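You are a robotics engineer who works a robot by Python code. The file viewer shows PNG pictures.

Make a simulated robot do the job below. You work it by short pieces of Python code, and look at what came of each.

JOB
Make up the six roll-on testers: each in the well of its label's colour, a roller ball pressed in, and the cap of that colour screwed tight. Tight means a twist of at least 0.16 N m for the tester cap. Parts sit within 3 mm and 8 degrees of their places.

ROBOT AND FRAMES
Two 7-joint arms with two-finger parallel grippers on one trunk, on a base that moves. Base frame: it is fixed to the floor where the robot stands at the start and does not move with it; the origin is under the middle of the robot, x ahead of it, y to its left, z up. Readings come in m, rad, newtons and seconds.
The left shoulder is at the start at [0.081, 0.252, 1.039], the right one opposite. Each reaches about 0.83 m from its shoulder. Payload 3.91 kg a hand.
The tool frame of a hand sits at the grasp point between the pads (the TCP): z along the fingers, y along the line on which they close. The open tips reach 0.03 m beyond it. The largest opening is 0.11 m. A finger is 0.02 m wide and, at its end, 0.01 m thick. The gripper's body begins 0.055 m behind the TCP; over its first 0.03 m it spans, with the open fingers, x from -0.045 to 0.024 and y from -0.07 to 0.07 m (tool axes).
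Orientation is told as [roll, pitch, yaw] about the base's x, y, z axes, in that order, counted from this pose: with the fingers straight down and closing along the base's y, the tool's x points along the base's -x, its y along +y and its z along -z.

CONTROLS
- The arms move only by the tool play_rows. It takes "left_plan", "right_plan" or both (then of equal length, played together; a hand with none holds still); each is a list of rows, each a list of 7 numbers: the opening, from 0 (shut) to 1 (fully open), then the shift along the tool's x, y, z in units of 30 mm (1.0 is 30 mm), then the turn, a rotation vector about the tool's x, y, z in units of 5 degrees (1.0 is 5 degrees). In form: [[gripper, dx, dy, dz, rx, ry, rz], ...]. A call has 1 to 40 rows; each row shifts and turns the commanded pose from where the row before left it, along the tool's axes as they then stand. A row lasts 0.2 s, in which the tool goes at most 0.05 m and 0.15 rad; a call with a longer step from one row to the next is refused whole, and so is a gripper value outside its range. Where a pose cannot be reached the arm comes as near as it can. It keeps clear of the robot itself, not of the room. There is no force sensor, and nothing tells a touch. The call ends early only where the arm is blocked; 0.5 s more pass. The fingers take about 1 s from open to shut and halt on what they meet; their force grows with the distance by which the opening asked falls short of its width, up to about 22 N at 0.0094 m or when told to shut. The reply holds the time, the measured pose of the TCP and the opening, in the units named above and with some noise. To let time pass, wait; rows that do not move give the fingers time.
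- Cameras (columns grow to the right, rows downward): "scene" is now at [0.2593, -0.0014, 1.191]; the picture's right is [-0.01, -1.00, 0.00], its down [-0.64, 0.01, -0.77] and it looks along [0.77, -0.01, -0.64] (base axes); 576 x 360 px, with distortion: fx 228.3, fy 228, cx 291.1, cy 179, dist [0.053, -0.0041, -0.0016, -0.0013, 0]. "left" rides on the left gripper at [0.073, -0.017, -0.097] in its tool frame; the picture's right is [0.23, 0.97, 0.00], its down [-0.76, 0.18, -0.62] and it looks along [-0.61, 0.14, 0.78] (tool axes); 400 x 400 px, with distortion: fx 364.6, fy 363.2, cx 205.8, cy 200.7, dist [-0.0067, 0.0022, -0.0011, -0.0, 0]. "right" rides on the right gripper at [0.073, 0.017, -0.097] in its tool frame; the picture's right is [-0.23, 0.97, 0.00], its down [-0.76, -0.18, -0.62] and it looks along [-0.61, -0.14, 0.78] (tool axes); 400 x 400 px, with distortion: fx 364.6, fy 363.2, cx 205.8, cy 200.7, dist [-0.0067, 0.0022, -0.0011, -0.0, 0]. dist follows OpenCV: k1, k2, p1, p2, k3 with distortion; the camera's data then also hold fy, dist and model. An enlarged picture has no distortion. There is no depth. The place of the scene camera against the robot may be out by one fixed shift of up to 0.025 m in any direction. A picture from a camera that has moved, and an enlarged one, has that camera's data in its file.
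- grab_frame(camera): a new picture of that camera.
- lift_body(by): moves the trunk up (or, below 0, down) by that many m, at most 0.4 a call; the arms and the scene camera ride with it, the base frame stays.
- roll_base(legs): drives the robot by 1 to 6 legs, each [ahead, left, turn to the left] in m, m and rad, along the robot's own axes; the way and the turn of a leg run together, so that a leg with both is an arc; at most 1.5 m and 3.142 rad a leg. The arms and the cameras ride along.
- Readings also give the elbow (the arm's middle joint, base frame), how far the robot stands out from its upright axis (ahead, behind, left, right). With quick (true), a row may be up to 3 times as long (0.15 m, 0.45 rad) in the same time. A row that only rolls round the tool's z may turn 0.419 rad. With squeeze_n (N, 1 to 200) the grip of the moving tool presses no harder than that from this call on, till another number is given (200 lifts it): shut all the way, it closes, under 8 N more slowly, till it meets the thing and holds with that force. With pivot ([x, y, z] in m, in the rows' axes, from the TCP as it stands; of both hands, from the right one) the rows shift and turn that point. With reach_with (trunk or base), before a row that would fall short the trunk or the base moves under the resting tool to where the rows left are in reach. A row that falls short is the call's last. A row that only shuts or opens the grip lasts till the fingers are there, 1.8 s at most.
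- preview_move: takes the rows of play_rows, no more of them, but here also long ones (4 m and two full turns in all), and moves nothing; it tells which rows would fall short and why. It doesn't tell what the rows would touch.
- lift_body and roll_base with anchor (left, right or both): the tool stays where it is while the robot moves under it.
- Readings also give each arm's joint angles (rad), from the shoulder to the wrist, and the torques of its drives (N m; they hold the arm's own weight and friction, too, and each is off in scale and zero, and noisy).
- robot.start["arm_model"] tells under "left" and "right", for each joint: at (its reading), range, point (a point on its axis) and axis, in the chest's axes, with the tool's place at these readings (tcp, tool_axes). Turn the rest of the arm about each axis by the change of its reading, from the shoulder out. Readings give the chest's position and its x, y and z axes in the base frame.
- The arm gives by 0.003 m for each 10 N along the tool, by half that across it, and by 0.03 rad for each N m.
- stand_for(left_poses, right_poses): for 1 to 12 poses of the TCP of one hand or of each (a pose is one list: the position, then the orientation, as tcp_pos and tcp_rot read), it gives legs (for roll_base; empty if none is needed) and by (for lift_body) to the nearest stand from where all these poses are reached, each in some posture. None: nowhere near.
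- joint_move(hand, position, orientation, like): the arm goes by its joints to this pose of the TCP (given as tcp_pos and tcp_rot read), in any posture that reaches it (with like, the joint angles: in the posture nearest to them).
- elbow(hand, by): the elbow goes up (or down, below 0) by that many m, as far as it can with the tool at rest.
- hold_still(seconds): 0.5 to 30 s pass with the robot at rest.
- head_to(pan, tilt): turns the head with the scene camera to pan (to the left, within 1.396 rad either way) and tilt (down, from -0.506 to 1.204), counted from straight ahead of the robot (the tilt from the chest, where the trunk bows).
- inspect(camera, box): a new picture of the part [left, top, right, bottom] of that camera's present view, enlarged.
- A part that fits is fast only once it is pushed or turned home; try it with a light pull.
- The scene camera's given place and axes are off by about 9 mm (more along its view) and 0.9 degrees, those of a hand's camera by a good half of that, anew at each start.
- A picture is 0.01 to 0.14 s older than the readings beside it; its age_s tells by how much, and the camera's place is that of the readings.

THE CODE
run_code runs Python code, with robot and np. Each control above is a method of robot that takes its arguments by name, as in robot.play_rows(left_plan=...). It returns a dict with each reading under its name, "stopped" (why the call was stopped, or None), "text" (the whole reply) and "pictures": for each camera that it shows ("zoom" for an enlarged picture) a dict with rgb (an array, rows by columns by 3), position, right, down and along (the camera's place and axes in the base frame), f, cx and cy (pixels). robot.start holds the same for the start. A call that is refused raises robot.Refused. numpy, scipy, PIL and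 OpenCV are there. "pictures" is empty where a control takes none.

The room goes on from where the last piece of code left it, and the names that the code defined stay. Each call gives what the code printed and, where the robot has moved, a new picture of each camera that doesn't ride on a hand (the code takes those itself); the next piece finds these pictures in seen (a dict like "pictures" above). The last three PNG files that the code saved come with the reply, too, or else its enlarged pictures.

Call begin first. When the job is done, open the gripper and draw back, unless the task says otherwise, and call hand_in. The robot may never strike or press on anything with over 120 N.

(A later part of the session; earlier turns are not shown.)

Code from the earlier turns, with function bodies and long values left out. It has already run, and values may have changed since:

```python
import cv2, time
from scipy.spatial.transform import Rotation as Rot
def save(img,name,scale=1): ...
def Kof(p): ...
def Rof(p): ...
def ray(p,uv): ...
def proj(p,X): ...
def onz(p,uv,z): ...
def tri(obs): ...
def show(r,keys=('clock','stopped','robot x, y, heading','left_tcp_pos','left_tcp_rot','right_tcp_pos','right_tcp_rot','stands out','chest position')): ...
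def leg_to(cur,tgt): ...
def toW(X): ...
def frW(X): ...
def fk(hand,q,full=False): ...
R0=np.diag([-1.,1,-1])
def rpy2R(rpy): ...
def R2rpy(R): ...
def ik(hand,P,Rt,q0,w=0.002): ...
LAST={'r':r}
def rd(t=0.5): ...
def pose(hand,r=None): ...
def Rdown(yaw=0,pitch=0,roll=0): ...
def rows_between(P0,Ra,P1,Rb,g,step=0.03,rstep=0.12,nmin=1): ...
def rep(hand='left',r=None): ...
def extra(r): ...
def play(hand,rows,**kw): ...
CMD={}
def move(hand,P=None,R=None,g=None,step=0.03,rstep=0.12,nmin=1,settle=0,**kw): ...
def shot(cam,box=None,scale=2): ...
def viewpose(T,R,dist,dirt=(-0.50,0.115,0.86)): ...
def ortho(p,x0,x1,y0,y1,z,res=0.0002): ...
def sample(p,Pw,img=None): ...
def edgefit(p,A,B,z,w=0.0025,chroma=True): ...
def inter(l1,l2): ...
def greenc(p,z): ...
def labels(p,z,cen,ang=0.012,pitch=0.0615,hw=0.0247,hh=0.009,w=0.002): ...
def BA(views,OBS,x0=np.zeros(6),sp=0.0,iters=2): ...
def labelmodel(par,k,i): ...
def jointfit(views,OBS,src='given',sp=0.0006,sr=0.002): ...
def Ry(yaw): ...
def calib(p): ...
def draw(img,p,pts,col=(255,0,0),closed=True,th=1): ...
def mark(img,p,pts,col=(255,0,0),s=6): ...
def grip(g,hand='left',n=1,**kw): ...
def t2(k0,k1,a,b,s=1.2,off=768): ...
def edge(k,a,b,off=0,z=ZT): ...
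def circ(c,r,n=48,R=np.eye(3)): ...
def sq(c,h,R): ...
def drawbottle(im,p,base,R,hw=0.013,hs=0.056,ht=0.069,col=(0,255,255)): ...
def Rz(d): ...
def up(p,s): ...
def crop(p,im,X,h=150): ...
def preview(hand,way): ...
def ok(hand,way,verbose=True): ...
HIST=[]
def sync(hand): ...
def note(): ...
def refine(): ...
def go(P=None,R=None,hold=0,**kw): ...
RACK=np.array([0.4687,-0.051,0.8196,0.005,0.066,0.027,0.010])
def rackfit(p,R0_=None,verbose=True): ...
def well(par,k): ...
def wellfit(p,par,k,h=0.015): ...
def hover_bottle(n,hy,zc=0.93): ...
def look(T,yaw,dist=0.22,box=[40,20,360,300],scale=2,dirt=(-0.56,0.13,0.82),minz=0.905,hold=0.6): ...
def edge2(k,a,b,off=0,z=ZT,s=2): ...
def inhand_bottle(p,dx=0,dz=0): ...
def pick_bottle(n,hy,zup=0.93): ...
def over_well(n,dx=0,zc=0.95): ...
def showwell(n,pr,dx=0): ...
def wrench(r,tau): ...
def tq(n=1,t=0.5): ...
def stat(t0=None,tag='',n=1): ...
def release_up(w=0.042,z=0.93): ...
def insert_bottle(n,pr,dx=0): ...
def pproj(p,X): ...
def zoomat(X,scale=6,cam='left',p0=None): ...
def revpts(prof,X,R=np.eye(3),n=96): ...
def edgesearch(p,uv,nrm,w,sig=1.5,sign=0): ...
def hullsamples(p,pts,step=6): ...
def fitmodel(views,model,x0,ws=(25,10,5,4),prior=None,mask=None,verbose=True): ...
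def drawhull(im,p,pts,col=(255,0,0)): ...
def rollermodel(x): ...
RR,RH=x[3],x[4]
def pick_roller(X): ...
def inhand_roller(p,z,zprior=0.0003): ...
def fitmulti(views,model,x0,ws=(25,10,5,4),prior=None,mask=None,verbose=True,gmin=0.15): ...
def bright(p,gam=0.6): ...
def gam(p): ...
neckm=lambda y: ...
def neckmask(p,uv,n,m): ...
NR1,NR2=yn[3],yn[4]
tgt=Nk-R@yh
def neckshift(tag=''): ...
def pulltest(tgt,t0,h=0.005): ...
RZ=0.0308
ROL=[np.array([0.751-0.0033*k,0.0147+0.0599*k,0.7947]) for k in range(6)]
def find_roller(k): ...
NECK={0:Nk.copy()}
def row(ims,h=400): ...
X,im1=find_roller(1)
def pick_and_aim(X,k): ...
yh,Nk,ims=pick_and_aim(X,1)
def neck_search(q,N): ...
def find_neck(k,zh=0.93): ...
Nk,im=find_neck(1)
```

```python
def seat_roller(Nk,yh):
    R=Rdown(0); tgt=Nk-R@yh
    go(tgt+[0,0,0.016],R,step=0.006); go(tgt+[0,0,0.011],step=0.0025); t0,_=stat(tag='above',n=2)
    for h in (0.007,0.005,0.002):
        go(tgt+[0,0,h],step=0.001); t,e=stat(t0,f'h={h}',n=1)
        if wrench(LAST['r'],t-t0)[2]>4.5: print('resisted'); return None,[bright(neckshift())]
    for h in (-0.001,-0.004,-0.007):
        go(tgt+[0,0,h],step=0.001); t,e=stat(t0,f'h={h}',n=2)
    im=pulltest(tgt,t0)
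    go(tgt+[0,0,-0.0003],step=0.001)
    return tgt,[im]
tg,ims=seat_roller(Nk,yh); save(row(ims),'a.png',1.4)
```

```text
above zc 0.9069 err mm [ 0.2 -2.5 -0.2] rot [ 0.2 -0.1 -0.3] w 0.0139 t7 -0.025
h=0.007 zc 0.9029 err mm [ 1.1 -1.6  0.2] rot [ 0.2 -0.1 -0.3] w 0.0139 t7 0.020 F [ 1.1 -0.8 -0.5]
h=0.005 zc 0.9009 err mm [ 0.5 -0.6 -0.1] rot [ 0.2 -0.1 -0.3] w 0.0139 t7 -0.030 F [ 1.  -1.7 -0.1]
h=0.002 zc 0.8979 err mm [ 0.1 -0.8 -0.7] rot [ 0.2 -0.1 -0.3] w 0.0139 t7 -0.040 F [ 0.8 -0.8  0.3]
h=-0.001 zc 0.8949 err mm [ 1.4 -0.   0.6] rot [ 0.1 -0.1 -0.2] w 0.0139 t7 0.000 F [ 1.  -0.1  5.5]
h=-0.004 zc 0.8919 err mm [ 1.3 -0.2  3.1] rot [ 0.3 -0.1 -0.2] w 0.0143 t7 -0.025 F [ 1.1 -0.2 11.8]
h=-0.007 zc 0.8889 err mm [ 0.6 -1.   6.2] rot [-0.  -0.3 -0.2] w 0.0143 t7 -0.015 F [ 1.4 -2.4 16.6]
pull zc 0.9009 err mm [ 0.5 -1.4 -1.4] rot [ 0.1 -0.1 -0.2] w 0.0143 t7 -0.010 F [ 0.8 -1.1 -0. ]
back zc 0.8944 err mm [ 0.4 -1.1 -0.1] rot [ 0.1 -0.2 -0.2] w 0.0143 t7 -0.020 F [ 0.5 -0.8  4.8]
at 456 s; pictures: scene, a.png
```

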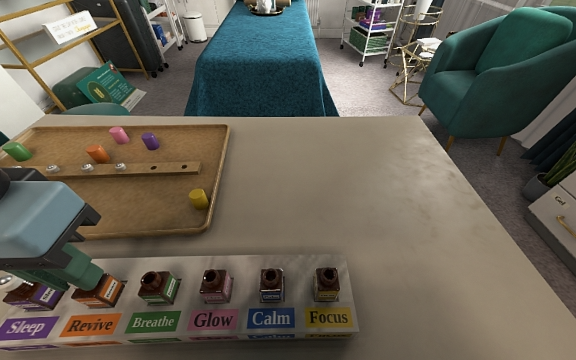

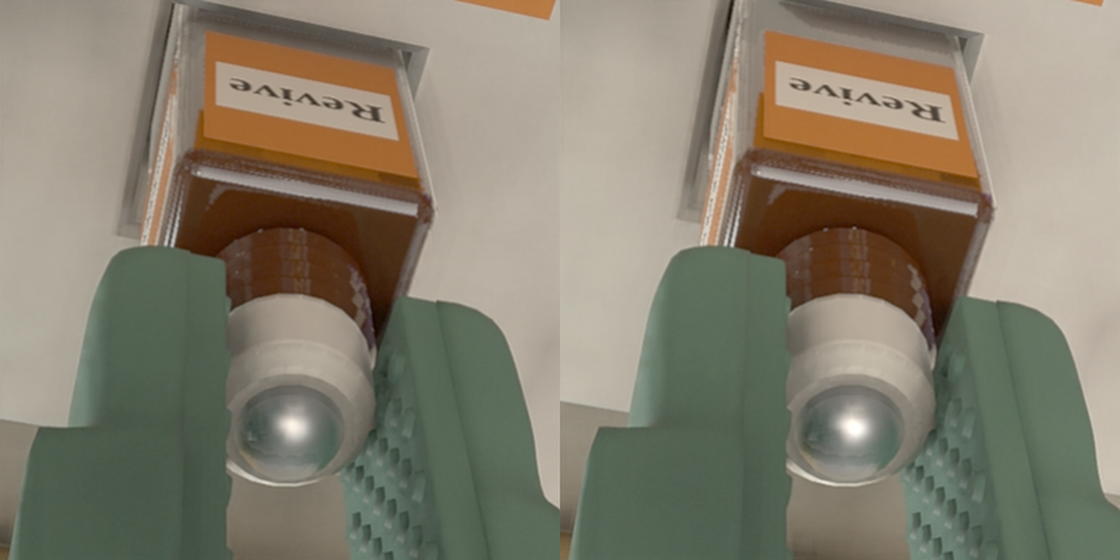

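```python
def fetch(k,j):
    release_up(0.028,0.925)
    X,im1=find_roller(k); 
    if np.linalg.norm(X-ROL[k])>0.003: save(im1,'a.png'); raise Exception('roller off')
    yh,Nk,ims=pick_and_aim(X,j); return yh,Nk,[im1]+ims
yh,Nk,ims=fetch(2,2); save(row(ims),'a.png',1.1)
```

```text
fit [0.7446  0.13497 0.79623] n 98 mad 0.47
above zc 0.8390 err mm [ 0.5 -0.9 -1.1] rot [ 0.2 -0.1 -0.2] w 0.0282 t7 -0.010
down zc 0.8270 err mm [ 1.4 -0.9 -2.4] rot [ 0.2 -0.1 -0.2] w 0.0282 t7 -0.030 F [ 0.6 -0.1 -0. ]
shut zc 0.8270 err mm [ 1.3 -0.8 -2.4] rot [ 0.2 -0.1 -0.2] w 0.0138 t7 -0.030 F [-1.8  0.4 -0.2]
up3 zc 0.8300 err mm [ 0.5 -0.9 -2.4] rot [ 0.2 -0.1 -0.2] w 0.0138 t7 0.000 F [-1.7  1.1  0.1]
out zc 0.8670 err mm [ 0.1 -1.  -2.3] rot [ 0.2 -0.1 -0.2] w 0.0138 t7 0.000 F [-3.7  1.5 -0.5]
fit [ 0.00059 -0.00005  0.0308 ] n 37 mad 0.04
fit [ 0.49916 -0.05109  0.8668 ] n 161 mad 0.48
at 475 s; pictures: scene, a.png
```

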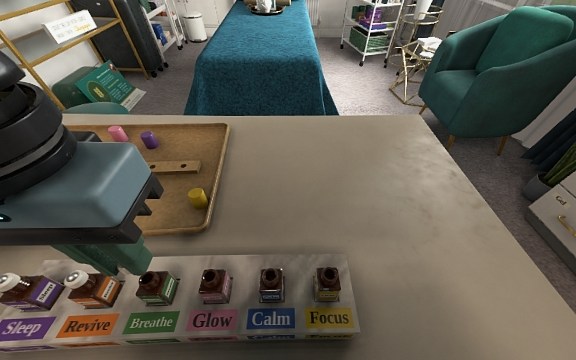

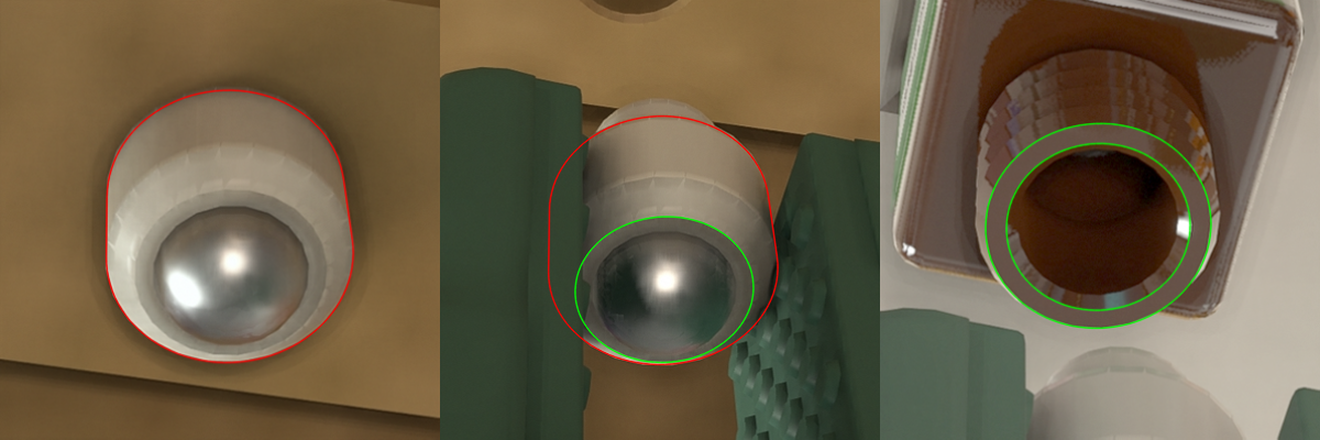

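```python
tg,ims=seat_roller(Nk,yh); save(row(ims),'a.png',1.2)
```

```text
above zc 0.9086 err mm [-0.5 -1.7 -1. ] rot [ 0.2 -0.1 -0.2] w 0.0138 t7 -0.040
h=0.007 zc 0.9046 err mm [-0.2 -1.1 -1.4] rot [ 0.2 -0.1 -0.2] w 0.0138 t7 -0.010 F [ 0.8 -0.1 -0.1]
h=0.005 zc 0.9026 err mm [ 1.  -0.8 -2.2] rot [ 0.3 -0.1 -0.2] w 0.0138 t7 -0.030 F [ 0.7 -0.9  0.5]
h=0.002 zc 0.8996 err mm [ 0.8 -0.8 -2.1] rot [ 0.2 -0.1 -0.2] w 0.0138 t7 -0.050 F [-0.3 -0.4  0.4]
h=-0.001 zc 0.8966 err mm [ 0.2 -0.3 -0.5] rot [ 0.3 -0.1 -0.2] w 0.0138 t7 -0.025 F [1.3 0.1 5.6]
h=-0.004 zc 0.8936 err mm [-0.2 -0.7  1.8] rot [ 0.1 -0.2 -0.3] w 0.0146 t7 -0.010 F [ 1.1 -0.  11.1]
h=-0.007 zc 0.8906 err mm [ 0.3 -0.6  3.4] rot [ 0.1 -0.3 -0.3] w 0.0146 t7 -0.005 F [ 0.6  2.1 18.8]
pull zc 0.9026 err mm [ 0.1 -0.3 -2.4] rot [ 0.3 -0.1 -0.2] w 0.0146 t7 -0.005 F [ 0.9 -0.8 -0.1]
back zc 0.8961 err mm [ 0.4 -0.6 -1.4] rot [ 0.1  0.1 -0.2] w 0.0146 t7 -0.025 F [ 1.1 -1.4  3.4]
at 495 s; pictures: scene, a.png
```

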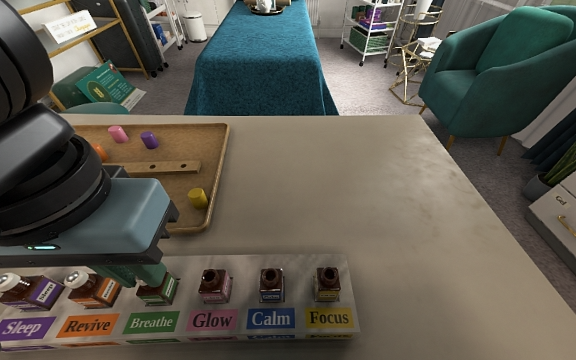

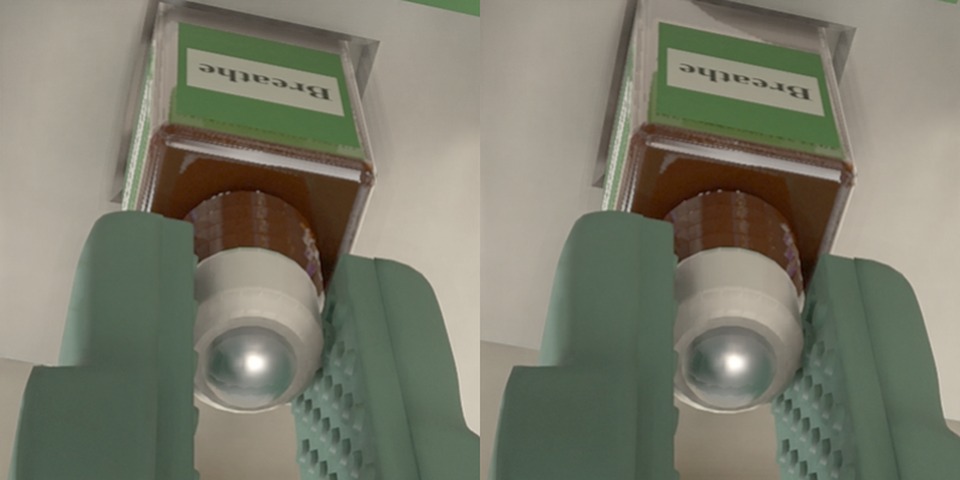

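```python
for k in range(3,6): ROL[k][2]=0.7958
def find_roller(k):
    X=ROL[k]
    go((X[0],X[1],0.915),Rdown(0),g=0.036/0.11,step=0.035); go((X[0],X[1],0.848),step=0.02,hold=0.7)
    p=zoomat(X+[0,0,0.005])
    y=fitmodel([p],lambda y:rollermodel(np.r_[y,RR,RH]),X,ws=(40,20,8,4,3),mask=lambda p,uv,n,X:n[:,1]<0.75,prior=lambda y:[(y[2]-X[2])/0.0004])
    im=p['rgb'].copy(); drawhull(im,p,rollermodel(np.r_[y,RR,RH])); return y,im
ZNK=0.866
def find_neck(k,zh=0.931):
    N=well(RACK,k)*[1,1,0]+[-0.0003,0,ZNK]
    if CMD['left'][0][2]<zh-0.001: go(np.r_[CMD['left'][0][:2],zh])
    go((N[0],N[1],zh),Rdown(0),step=0.03,hold=0.7)
    p=zoomat(N); q=gam(p)
    y=fitmulti([q],lambda y:neckm(np.r_[y,NR1,NR2]),np.r_[neck_search(q,N),N[2]],ws=(4,3,3),mask=neckmask,prior=lambda y:[(y[2]-ZNK)/0.0004])
    im=q['rgb'].copy()
    for c in neckm(np.r_[y,NR1,NR2]): draw(im,q,c,(0,255,0))
    return y,im
yh,Nk,ims=fetch(3,3); save(row(ims),'a.png',1.1)
```

```text
fit [0.7417  0.19451 0.79692] n 98 mad 0.48
above zc 0.8397 err mm [ 0.2 -1.3 -3. ] rot [ 0.1 -0.1 -0.3] w 0.0285 t7 -0.020
down zc 0.8277 err mm [-0.7 -0.8 -2.9] rot [ 0.1 -0.1 -0.3] w 0.0285 t7 -0.040 F [-2.1  0.2 -0. ]
shut zc 0.8277 err mm [-0.6 -0.8 -2.8] rot [ 0.1 -0.1 -0.3] w 0.0141 t7 -0.010 F [0.5 0.3 0.4]
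up3 zc 0.8307 err mm [-0.4 -0.7 -2.8] rot [ 0.1 -0.1 -0.3] w 0.0141 t7 -0.030 F [-0.3 -0.4  0.6]
out zc 0.8677 err mm [-1.  -1.9 -4.1] rot [ 0.1 -0.1 -0.3] w 0.0141 t7 -0.010 F [-4.4  0.5  0. ]
fit [ 0.00075 -0.00007  0.0308 ] n 36 mad 0.04
fit [ 0.5006  -0.11604  0.86808] n 160 mad 0.5
at 516 s; pictures: scene, a.png
```

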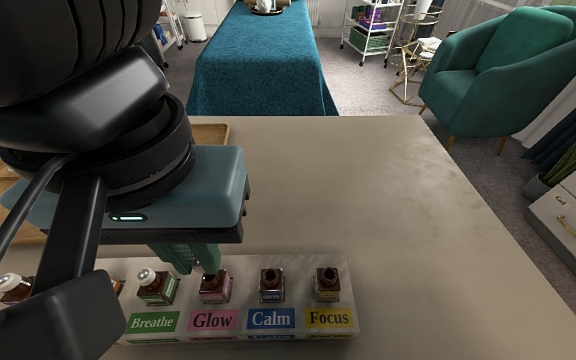

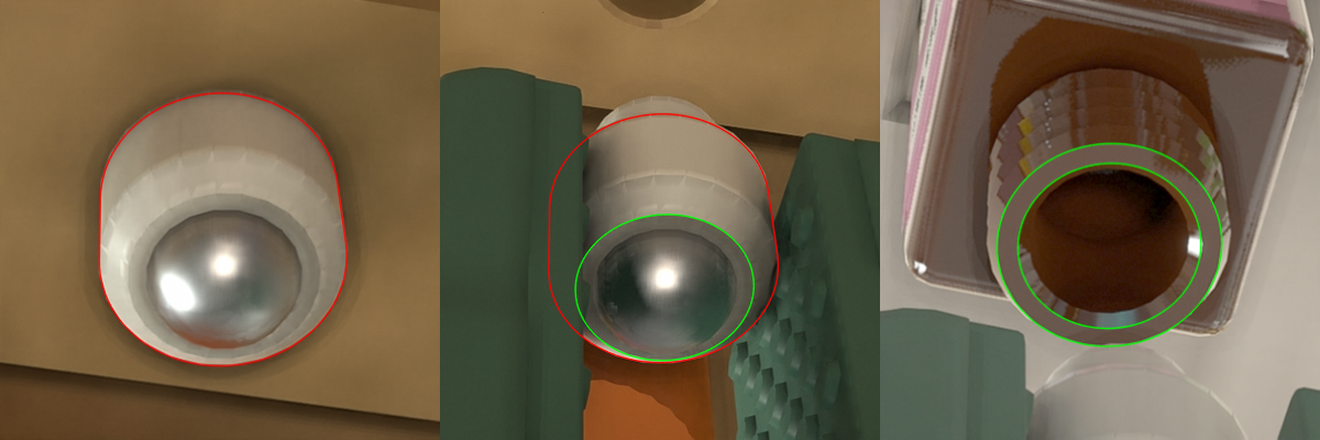

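```python
def rebase(dz):
    P,R=CMD['left']; CMD['left']=(P-[0,0,dz],R); HIST.clear()
dz=Nk[2]-0.8651; rebase(dz); Nk=Nk-[0,0,dz]; NECK[3]=Nk; ZNK=0.8657
for k in range(4,6): ROL[k][2]=0.7953
tg,ims=seat_roller(Nk,yh); save(row(ims),'a.png',1.2)
```

```text
above zc 0.9069 err mm [-0.9 -1.4 -0.2] rot [ 0.1 -0.1 -0.3] w 0.0141 t7 -0.035
h=0.007 zc 0.9029 err mm [-0.5 -0.5  0.1] rot [ 0.1 -0.1 -0.3] w 0.0141 t7 -0.030 F [ 0.4 -0.1 -0.3]
h=0.005 zc 0.9009 err mm [-0.5 -1.3 -0.5] rot [ 0.1 -0.1 -0.3] w 0.0141 t7 -0.040 F [ 0.5 -0.9 -0. ]
h=0.002 zc 0.8979 err mm [-1.  -0.4 -0.6] rot [ 0.1 -0.1 -0.3] w 0.0141 t7 -0.030 F [ 0.4  0.6 -0.3]
h=-0.001 zc 0.8949 err mm [-1.7 -1.1  2. ] rot [ 0.1 -0.2 -0.3] w 0.0141 t7 -0.015 F [ 1.  -0.5  5.2]
h=-0.004 zc 0.8919 err mm [ 0.3 -0.7  3.2] rot [ 0.2 -0.3 -0.1] w 0.0144 t7 -0.005 F [ 1.2 -0.1 11. ]
h=-0.007 zc 0.8889 err mm [ 0.2 -0.9  6.2] rot [-0.  -0.5 -0.2] w 0.0144 t7 -0.005 F [ 0.9  0.9 16.7]
pull zc 0.9009 err mm [-1.  -1.  -0.9] rot [ 0.1 -0.1 -0.2] w 0.0144 t7 -0.030 F [ 0.6 -0.6 -0.2]
back zc 0.8944 err mm [-0.9 -1.   0.5] rot [ 0.1 -0.1 -0.2] w 0.0144 t7 -0.020 F [ 0.7 -0.8  2.3]
at 536 s; pictures: scene, a.png
```

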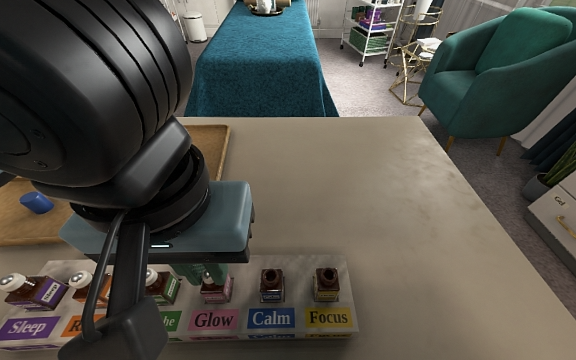

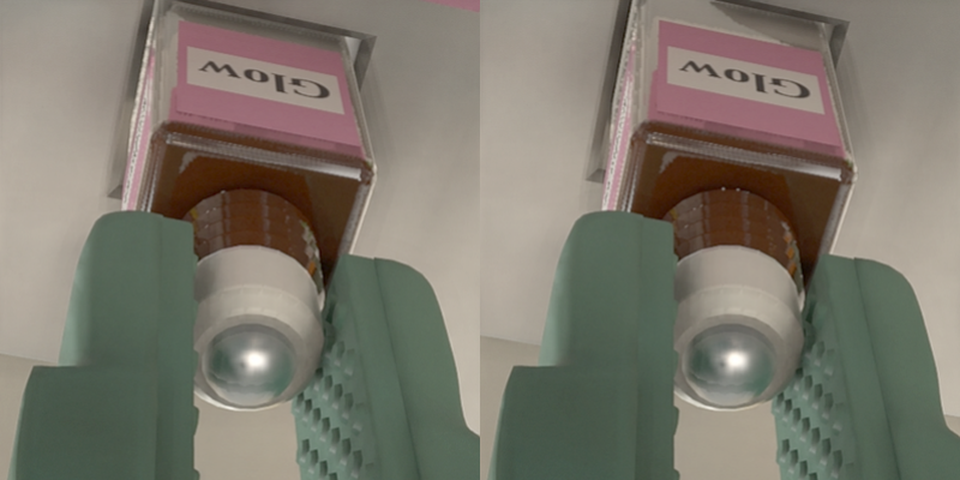

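```python
yh,Nk,ims=fetch(4,4); save(row(ims),'a.png',1.1)
```

```text
fit [0.73855 0.25425 0.79525] n 98 mad 0.45
above zc 0.8380 err mm [-1.1  0.4 -0.5] rot [ 0.1 -0.2 -0.3] w 0.0285 t7 -0.020
down zc 0.8260 err mm [-1.4 -0.1 -0.9] rot [ 0.1 -0.2 -0.3] w 0.0285 t7 -0.030 F [ 1.  -0.  -0.1]
shut zc 0.8260 err mm [-1.4 -0.1 -0.9] rot [ 0.1 -0.2 -0.3] w 0.0141 t7 0.000 F [-0.1  0.2 -0.2]
up3 zc 0.8290 err mm [ 0.5 -0.3 -0. ] rot [ 0.1 -0.2 -0.3] w 0.0141 t7 -0.030 F [ 3.5  0.3 -0.5]
out zc 0.8660 err mm [-0.5 -0.7 -1.6] rot [ 0.1 -0.2 -0.3] w 0.0141 t7 -0.010 F [-0.3  0.8 -0.2]
fit [-0.00015  0.00004  0.0308 ] n 36 mad 0.04
fit [ 0.50018 -0.18235  0.86519] n 159 mad 0.48
at 558 s; pictures: scene, a.png
```

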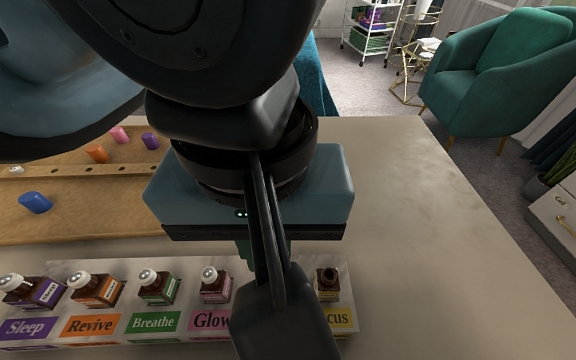

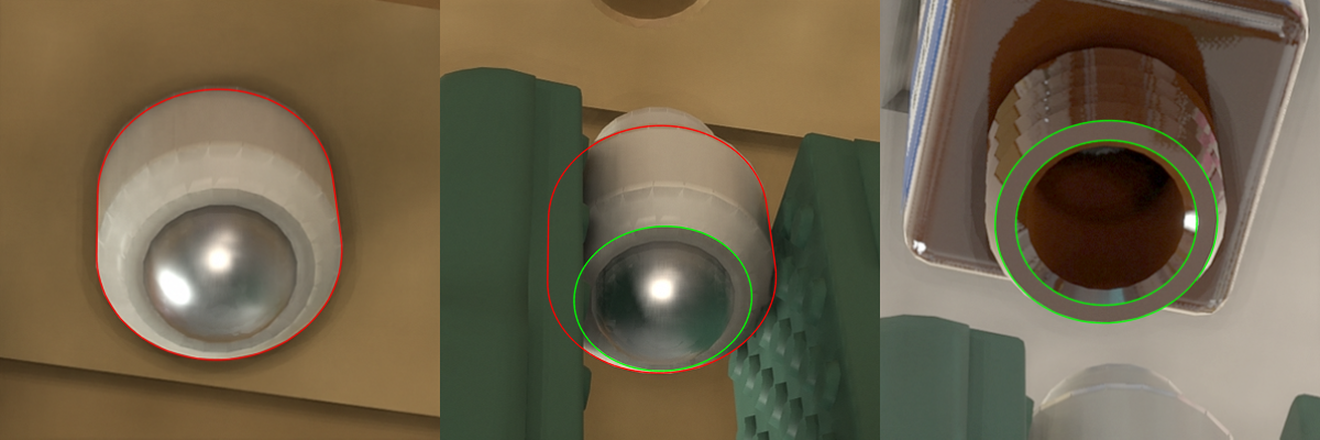

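```python
tg,ims=seat_roller(Nk,yh); save(row(ims),'a.png',1.2)
```

```text
above zc 0.9070 err mm [-0.2 -0.4 -0.4] rot [ 0.1 -0.2 -0.3] w 0.0141 t7 -0.020
h=0.007 zc 0.9030 err mm [ 1.  -0.8 -2. ] rot [ 0.1 -0.2 -0.3] w 0.0141 t7 0.000 F [-0.1 -0.3 -0.4]
h=0.005 zc 0.9010 err mm [0.4 0.1 0.1] rot [ 0.1 -0.2 -0.3] w 0.0141 t7 -0.010 F [ 0.1 -0.8  0.2]
h=0.002 zc 0.8980 err mm [ 0.3 -0.4 -0.9] rot [ 0.1 -0.2 -0.3] w 0.0141 t7 -0.010 F [-0.3 -0.9 -0.2]
h=-0.001 zc 0.8950 err mm [-0.6  0.5  1.9] rot [ 0.1 -0.2 -0.2] w 0.0141 t7 -0.030 F [ 0.5 -0.5  7.1]
h=-0.004 zc 0.8920 err mm [-0.3 -0.6  3.3] rot [ 0.1 -0.2 -0.2] w 0.0143 t7 0.005 F [ 0.4 -0.2 12.3]
h=-0.007 zc 0.8890 err mm [-0.4 -0.4  6.1] rot [-0.1 -0.4 -0.2] w 0.0143 t7 0.010 F [ 0.3 -1.1 17.5]
pull zc 0.9010 err mm [ 0.3 -0.4 -2.6] rot [ 0.1 -0.3 -0.3] w 0.0143 t7 -0.015 F [ 0.3 -0.6 -0.2]
back zc 0.8945 err mm [ 0.6 -0.7  0.5] rot [-0.  -0.3 -0.3] w 0.0143 t7 0.005 F [ 0.5 -0.3  5.3]
at 578 s; pictures: scene, a.png
```

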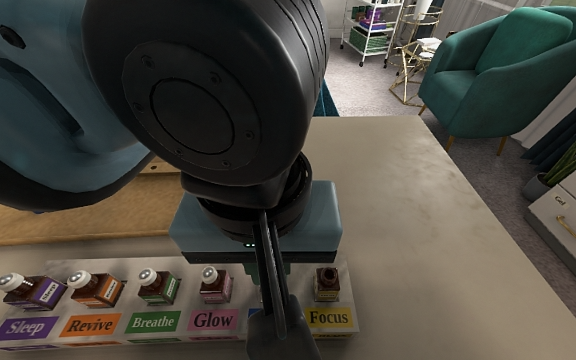

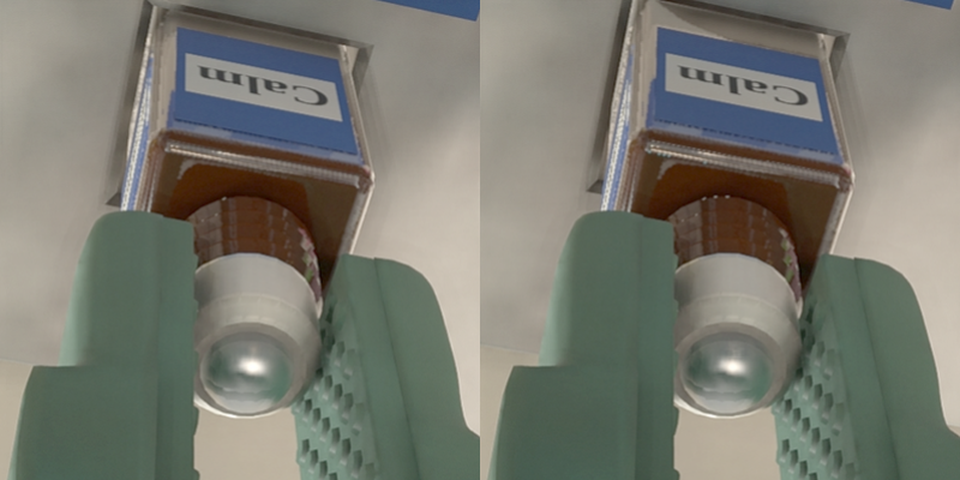

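```python
ROL[5]=np.array([0.7355,0.3141,0.796])
yh,Nk,ims=fetch(5,5); save(row(ims),'a.png',1.1)
```

```text
fit [0.73502 0.31525 0.79502] n 97 mad 0.47
above zc 0.8378 err mm [-0.5 -1.4 -2.3] rot [-0.  -0.3 -0.3] w 0.0284 t7 -0.020
down zc 0.8258 err mm [ 0.7 -1.1 -1.2] rot [-0.  -0.3 -0.3] w 0.0284 t7 -0.020 F [ 0.1 -0.8 -0.2]
shut zc 0.8258 err mm [ 0.7 -1.1 -1.2] rot [-0.  -0.3 -0.3] w 0.0143 t7 0.000 F [-0.8 -0.4  0. ]
up3 zc 0.8288 err mm [ 0.8 -0.3 -0. ] rot [-0.  -0.3 -0.3] w 0.0143 t7 -0.040 F [-0.7 -0.5  0.2]
out zc 0.8658 err mm [ 0.8  0.2 -1.3] rot [-0.  -0.3 -0.3] w 0.0143 t7 -0.030 F [-3.3 -0.3  0.3]
fit [0.00007 0.00013 0.0308 ] n 37 mad 0.07
fit [ 0.50172 -0.24598  0.86632] n 160 mad 0.48
at 601 s; pictures: scene, a.png
```

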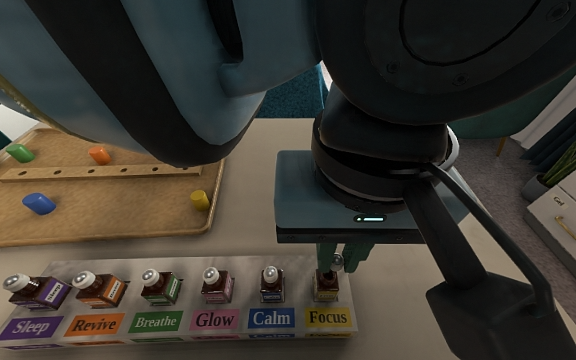

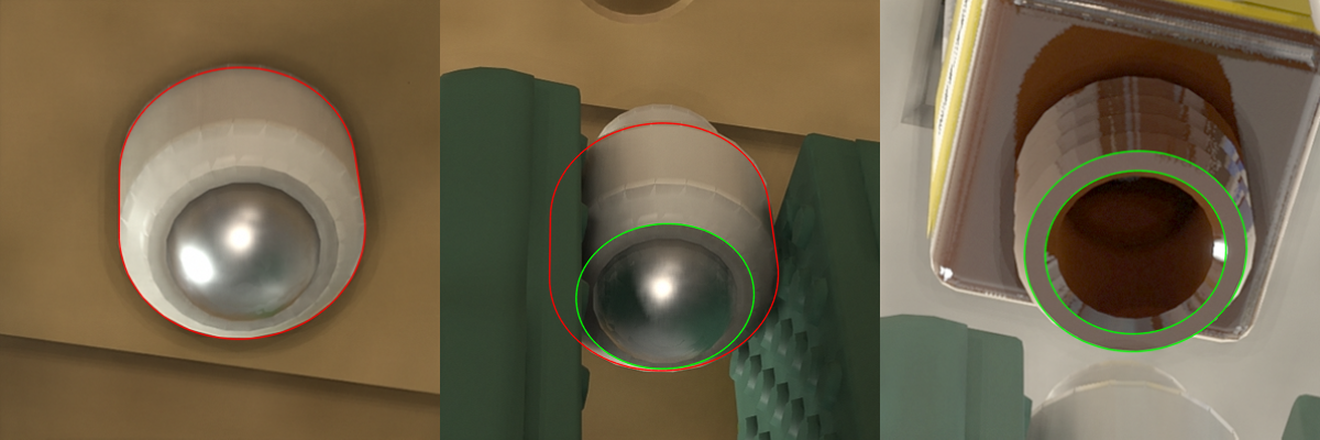

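```python
tg,ims=seat_roller(Nk,yh); save(row(ims),'a.png',1.2)
```

```text
above zc 0.9081 err mm [-0.8 -0.8 -2.6] rot [-0.  -0.3 -0.3] w 0.0143 t7 -0.020
h=0.007 zc 0.9041 err mm [ 0.1 -1.3 -2.3] rot [-0.  -0.3 -0.3] w 0.0143 t7 -0.030 F [0.  0.8 0.1]
h=0.005 zc 0.9021 err mm [ 0.1 -1.5 -2.2] rot [-0.  -0.3 -0.3] w 0.0143 t7 -0.030 F [-0.3  1.5 -0.1]
h=0.002 zc 0.8991 err mm [-1.  -1.6 -3.5] rot [-0.  -0.3 -0.3] w 0.0143 t7 -0.050 F [-0.2  0.7 -0. ]
h=-0.001 zc 0.8961 err mm [-1.  -1.4 -0.1] rot [-0.2 -0.5 -0.1] w 0.0143 t7 -0.045 F [2.  0.2 5.2]
h=-0.004 zc 0.8931 err mm [-0.6 -1.2  2.8] rot [-0.3 -0.4 -0.1] w 0.0143 t7 -0.020 F [ 1.8 -1.7 11. ]
h=-0.007 zc 0.8901 err mm [-0.7 -1.2  5.5] rot [-0.3 -0.5 -0.1] w 0.0143 t7 -0.020 F [ 1.   0.1 17.2]
pull zc 0.9021 err mm [-0.3 -2.2 -3.3] rot [-0.  -0.2 -0.2] w 0.0143 t7 -0.005 F [ 0.2  1.3 -0.6]
back zc 0.8956 err mm [-1.  -3.2 -0.9] rot [-0.1 -0.3 -0.2] w 0.0143 t7 -0.005 F [0.4 0.9 4.9]
at 622 s; pictures: scene, a.png
```

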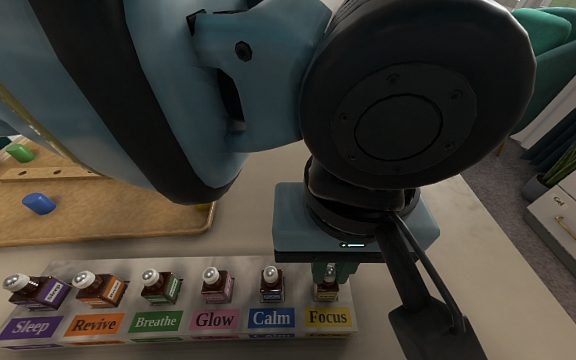

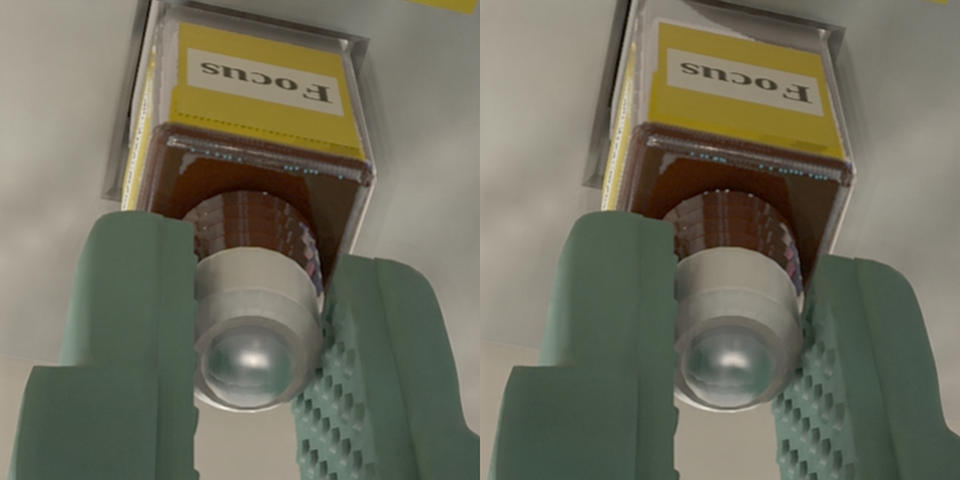

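```python
release_up(0.028,0.93); HIST.clear()
go((0.58,-0.15,0.93),Rdown(0),g=0.045/0.11,hold=0.5)
Yc=np.array([0.657,-0.04,0.7847])
go((Yc[0],Yc[1],0.92),Rdown(0),hold=0.5); go((Yc[0],Yc[1],0.875),Rdown(0),hold=0.5); go(None,Rdown(-45),hold=0.5); refine()
CV=[]
for yaw in (-180,-90,0):
    go((Yc[0],Yc[1],0.875),Rdown(yaw),hold=0.6); CV.append(zoomat(Yc+[0,0,0.015],3))
save(row([c['rgb'] for c in CV]),'a.png',1.2)
```

```text
refine n 4 [-1.16 -1.27 -1.95] [-0.04 -0.12 -0.17]
at 644 s; pictures: scene, a.png
```

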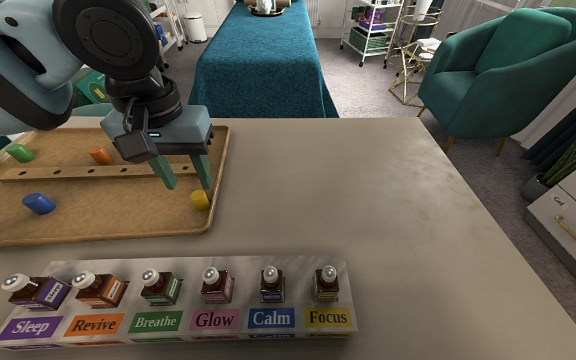

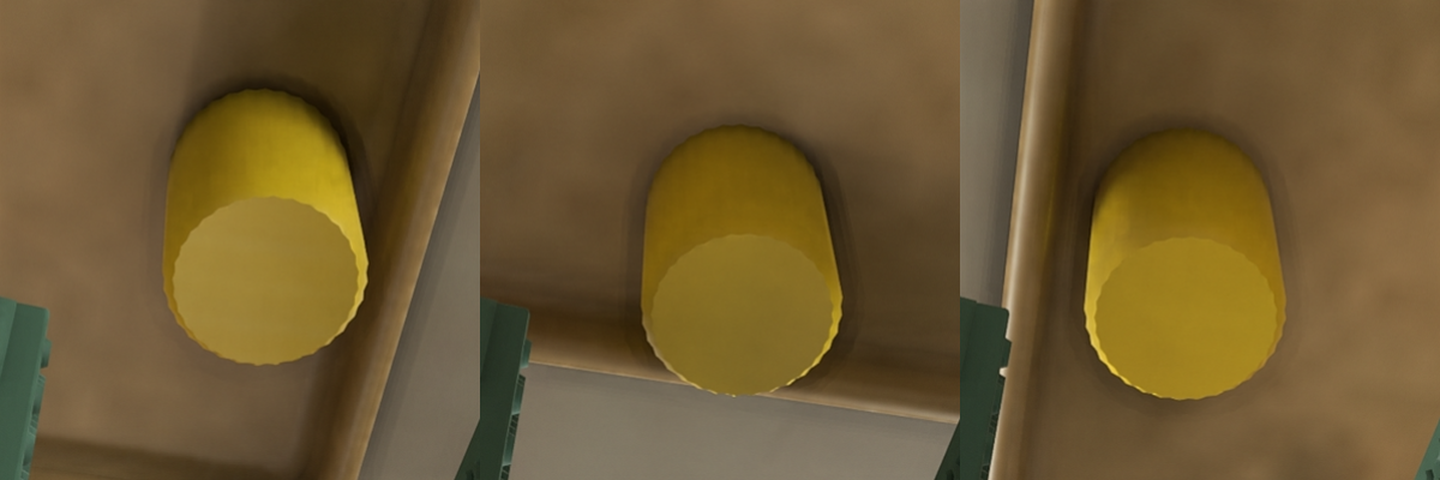

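```python
Xt,e=tri([(CV[0],(265/1.2,280/1.2)),(CV[1],((742-480)/1.2,314/1.2)),(CV[2],((1186-960)/1.2,317/1.2))]); print(Xt,e)
capm=lambda y:revpts([(y[3],0),(y[3],y[4])],y[:3])
yc=fitmodel(CV,capm,[Xt[0],Xt[1],Xt[2]-0.03,0.0122,0.029],ws=(12,6,4))
ims=[]
for q in CV:
    y=fitmodel([q],lambda y:capm(np.r_[y,yc[3:]]),yc[:3],ws=(6,4))
    im=q['rgb'].copy(); drawhull(im,q,capm(yc)); ims.append(im)
save(row(ims),'a.png',1.2)
```

```text
[ 0.66    -0.04172  0.81574] [0.0004, 0.0001, 0.0003]
fit [ 0.65995 -0.04165  0.78489  0.01271  0.02957] n 322 mad 0.9
fit [ 0.6602  -0.04212  0.78496] n 108 mad 0.5
fit [ 0.65991 -0.04171  0.78445] n 106 mad 0.48
fit [ 0.65986 -0.04161  0.78527] n 107 mad 0.46
at 644 s; pictures: a.png
```

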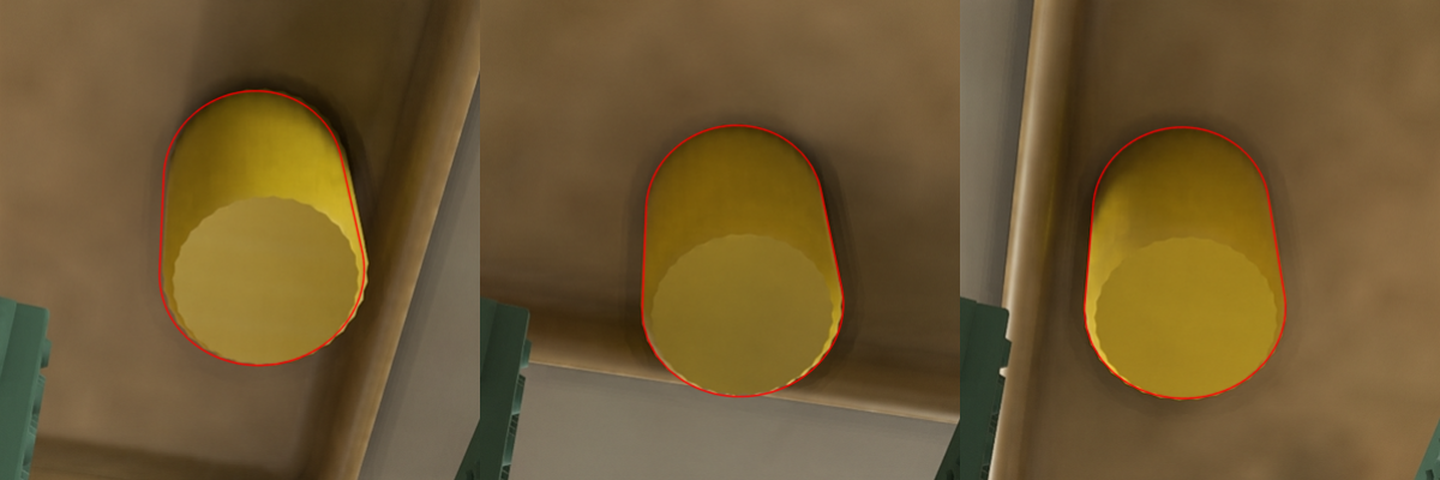

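```python
CR,CH_=yc[3],yc[4]; CZ=0.040
def pick_cap(X,yaw,zup=0.935):
    grip(0.038/0.11)
    go((X[0],X[1],X[2]+CZ+0.03),Rdown(yaw),step=0.015); t0,_=stat(tag='above')
    go((X[0],X[1],X[2]+CZ),step=0.008); t,_=stat(t0,'down')
    assert wrench(LAST['r'],t-t0)[2]<4
    grip(0.0,squeeze_n=12); t,_=stat(t0,'shut')
    w=LAST['r']['left_grip_width']; assert 0.021<w<0.028,w
    go((X[0],X[1],X[2]+CZ+0.01),step=0.005); go((X[0],X[1],zup),step=0.02); stat(t0,'out')
    P,R=CMD['left']; p=zoomat(P+R@[0,0,CZ-0.015],3); Ru=R@R0
    m=lambda y:capm(np.r_[P+R@y,CR,CH_]) if False else revpts([(CR,0),(CR,CH_)],P+R@y,Ru)
    y=fitmodel([p],m,[0,0,CZ],ws=(12,6,3),mask=lambda p,uv,n,X:(np.abs(n[:,0])<0.55),prior=lambda y:[(y[2]-CZ)/1e-5,y[1]/3e-4])
    im=p['rgb'].copy(); drawhull(im,p,m(y)); return y,im
def find_top(k,yaw,zh=0.957):
    N=well(RACK,k)*[1,1,0]+[0,0,0.8651]
    go((N[0],N[1],zh),Rdown(yaw),step=0.03,hold=0.7); rep()
    p=zoomat(N+[0,0,0.006])
    g=cv2.GaussianBlur(p['rgb'].astype(np.float32),(0,0),1.2); c=revpts([(RR,0),(RR,RH)],N)
    i,j,t,n=hullsamples(p,c); Xs=c[i]*(1-t)+c[j]*t; sel=n[:,1]<0.5; best=[]
    for dx in np.arange(-0.004,0.004,0.0002):
        for dy in np.arange(-0.004,0.004,0.0002):
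            uv=pproj(p,Xs[sel]+[dx,dy,0]); a=(uv-3*n[sel]).astype(np.float32)[None]; b=(uv+3*n[sel]).astype(np.float32)[None]
            d=cv2.remap(g,a[...,0],a[...,1],cv2.INTER_LINEAR)[0]-cv2.remap(g,b[...,0],b[...,1],cv2.INTER_LINEAR)[0]
            best.append((np.clip(d[:,2],-30,30).mean(),dx,dy))
    b=max(best)
    y=fitmodel([p],lambda y:rollermodel(np.r_[y,RR,RH]),N+[b[1],b[2],0],ws=(5,4,3),mask=lambda p,uv,n,X:n[:,1]<0.6,prior=lambda y:[(y[2]-N[2])/0.0003])
    im=p['rgb'].copy(); drawhull(im,p,rollermodel(np.r_[y,RR,RH])); return y,im
ych,im1=pick_cap(yc[:3],-90)
go((0.58,-0.15,0.957),Rdown(0))
Nk,im2=find_top(5,55); save(row([im1,im2]),'a.png',1.3)
```

```text
above zc 0.8549 err mm [-1.1  0.2  0.5] rot [0.2 0.4 0.4] w 0.0381 t7 0.010
down zc 0.8249 err mm [1.4 1.8 0.5] rot [0.2 0.4 0.4] w 0.0381 t7 -0.010 F [ 1.1 -0.2 -0.4]
shut zc 0.8249 err mm [1.4 1.8 0.5] rot [0.2 0.4 0.4] w 0.0249 t7 -0.030 F [-0.3  1.1  0. ]
out zc 0.9350 err mm [-0.3  0.  -1.2] rot [0.2 0.3 0.4] w 0.0249 t7 -0.020 F [-5.7  2.  -0.8]
fit [-0.00037 -0.00004  0.04   ] n 47 mad 0.49
left P [ 0.50243 -0.24878  0.9574 ] rpy [-0.11  0.17 55.23] w 0.0249 q [2.642, 0.112, -1.557, 1.82, 2.021, -1.518, 2.665] t 660.5
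fit [ 0.49903 -0.24736  0.86543] n 77 mad 0.03
at 661 s; pictures: scene, a.png
```

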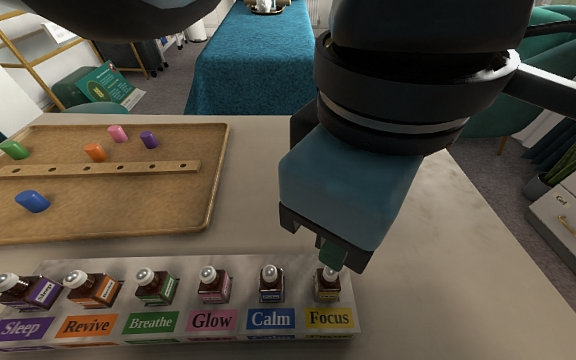

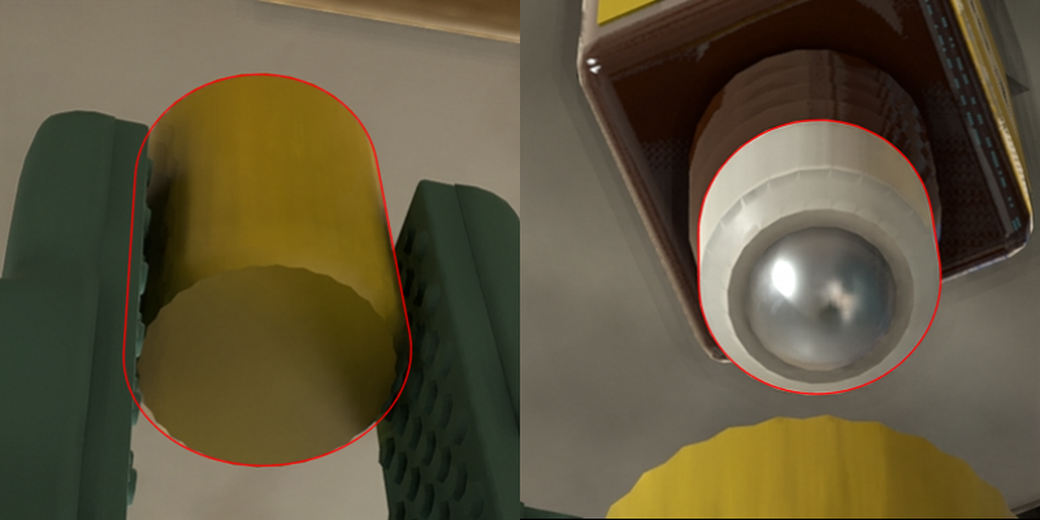

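```python
def capP(N,zb,yaw,ych): return np.r_[N[:2],zb]-Rdown(yaw)@ych
yaw=55.
go(capP(Nk,0.884,yaw,ych),step=0.015); t0,_=stat(tag='above',n=3)
for zb in (0.876,0.872,0.868,0.865,0.863,0.861,0.860,0.859,0.858,0.857,0.856,0.855,0.854,0.853,0.852):
    go(capP(Nk,zb,yaw,ych),step=0.0015); t,e=stat(t0,f'zb={zb}',n=1)
    if wrench(LAST['r'],t-t0)[2]>3.5: break
p=zoomat(np.r_[Nk[:2],0.858],3); save(bright(p),'a.png',1.5)
```

```text
above zc 0.9240 err mm [ 1.4 -0.7  2.3] rot [-0.2  0.2  0.2] w 0.0249 t7 -0.020
zb=0.876 zc 0.9160 err mm [ 0.9 -0.5  0.7] rot [-0.2  0.2  0.2] w 0.0249 t7 0.010 F [ 0.6 -0.2  0.1]
zb=0.872 zc 0.9120 err mm [ 0.9 -0.3  0.7] rot [-0.2  0.2  0.2] w 0.0249 t7 -0.040 F [0.2 0.7 0.1]
zb=0.868 zc 0.9080 err mm [ 1.4 -0.8  1.1] rot [-0.2  0.2  0.2] w 0.0249 t7 -0.040 F [ 1.  -0.5 -0.3]
zb=0.865 zc 0.9050 err mm [ 0.4 -0.6  1.5] rot [-0.2  0.2  0.2] w 0.0249 t7 -0.010 F [ 1.1 -0.7  0.2]
zb=0.863 zc 0.9030 err mm [ 1.8 -0.8  1.6] rot [0.  0.  0.1] w 0.0249 t7 -0.020 F [ 1.  -2.3 -1. ]
zb=0.861 zc 0.9010 err mm [ 1.8 -0.9  3.3] rot [0.2 0.1 0.1] w 0.0249 t7 -0.030 F [ 1.2 -0.9  2.4]
zb=0.86 zc 0.9000 err mm [ 1.5 -0.9  4.3] rot [ 0.1 -0.2  0.1] w 0.0249 t7 0.010 F [2.4 0.4 4.6]
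at 673 s; pictures: scene, a.png
```

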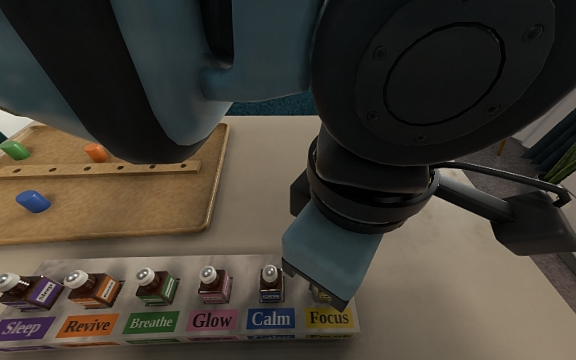

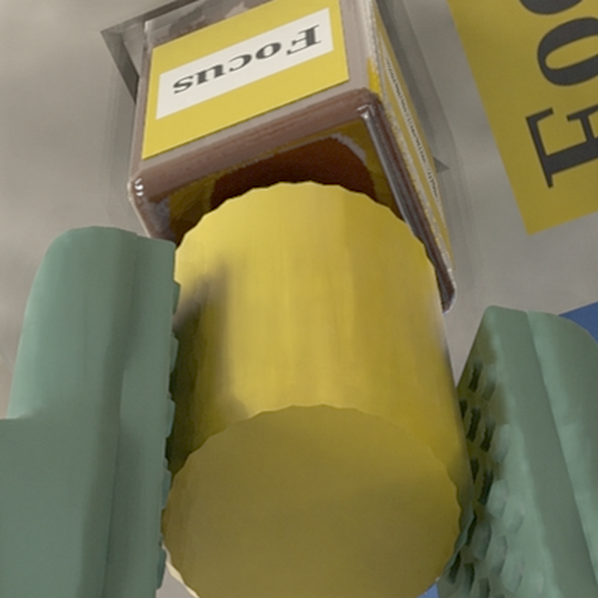

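```python
ST=dict(yaw=55.,zb=0.8603)
def turn(d,dz=0,n=1,rstep=0.1,tag=''):
    ST['yaw']-=d; ST['zb']-=dz
    P=capP(Nk,ST['zb'],ST['yaw'],ych); go(P,Rdown(ST['yaw']),rstep=rstep,step=0.002)
    t=tq(n); r=LAST['r']; F=wrench(r,t-t0); Pm,Rm=pose('left')
    print(f"{tag}yaw {ST['yaw']:.0f} zb {ST['zb']:.4f} zm {Pm[2]-CZ:.4f} F {F[:3].round(1)} t7 {t[6]-t0[6]:.3f} lag {np.degrees(Rot.from_matrix(Rm@CMD['left'][1].T).as_rotvec())[2]:.1f} w {r['left_grip_width']} q7 {r['left_joint angles'][6]}")
    return F,t[6]-t0[6]
for i in range(4):
    F,tt=turn(30,0,n=2)
    if abs(tt)>0.12: break
p=zoomat(np.r_[Nk[:2],0.858],3); save(bright(p),'a.png',1.5)
```

```text
yaw 25 zb 0.8603 zm 0.8640 F [ 2.2 -0.6  5.4] t7 -0.015 lag -0.1 w 0.0249 q7 2.203
yaw -5 zb 0.8603 zm 0.8633 F [3.2 0.  4.8] t7 -0.010 lag 0.1 w 0.0249 q7 1.693
yaw -35 zb 0.8603 zm 0.8630 F [4.2 1.4 5.1] t7 -0.005 lag 0.2 w 0.0249 q7 1.183
yaw -65 zb 0.8603 zm 0.8631 F [ 7.8 -0.1  2.5] t7 -0.015 lag 0.3 w 0.0249 q7 0.67
at 683 s; pictures: scene, a.png
```

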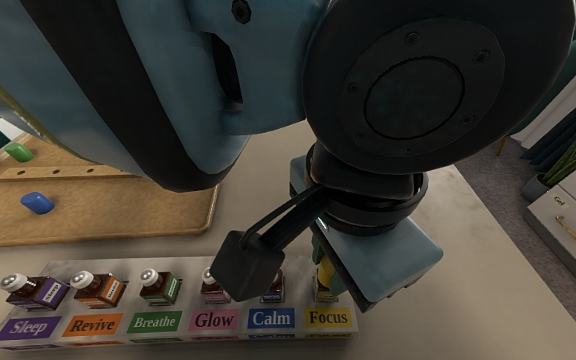

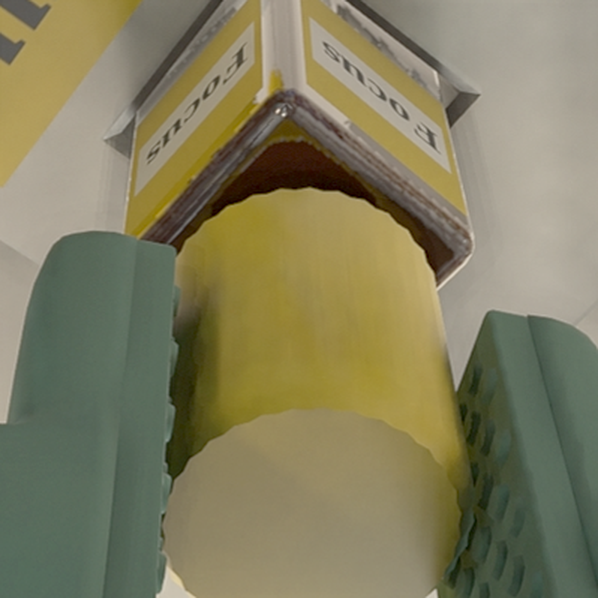

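```python
def adapt(F):
    global Nk
    Nk=Nk.copy(); f=F[:2]
    if np.linalg.norm(f)>2.5: Nk[:2]+=np.clip(f*0.00008,-0.0006,0.0006)
    return float(np.clip((3.5-F[2])*0.00015,-0.0005,0.0006))
for i in range(7):
    q7=LAST['r']['left_joint angles'][6]; d=min(30,np.degrees(q7+2.88))
    if d<5: break
    F,tt=turn(d,adapt(F)+0.003*d/360,n=2)
    if abs(tt)>0.12: break
p=zoomat(np.r_[Nk[:2],0.858],3); save(bright(p),'a.png',1.5); print(Nk)
```

```text
yaw -95 zb 0.8599 zm 0.8629 F [ 8.2 -0.3  4.7] t7 -0.020 lag 0.2 w 0.0249 q7 0.154
yaw -125 zb 0.8598 zm 0.8627 F [ 8.  -0.3  4.7] t7 -0.030 lag 0.3 w 0.0249 q7 -0.365
yaw -155 zb 0.8597 zm 0.8624 F [ 7.4 -0.4  3.2] t7 -0.010 lag 0.2 w 0.0249 q7 -0.89
yaw -185 zb 0.8595 zm 0.8625 F [5.6 0.3 2. ] t7 -0.040 lag -0.1 w 0.0249 q7 -1.415
yaw -215 zb 0.8590 zm 0.8622 F [5.3 0.5 5.2] t7 -0.035 lag 0.4 w 0.0249 q7 -1.936
yaw -245 zb 0.8590 zm 0.8608 F [6.  0.5 3. ] t7 -0.025 lag 0.0 w 0.0249 q7 -2.463
yaw -269 zb 0.8587 zm 0.8607 F [ 4.9 -1.5  2.3] t7 -0.035 lag 0.2 w 0.0249 q7 -2.875
[ 0.50277 -0.24736  0.86543]
at 700 s; pictures: scene, a.png
```

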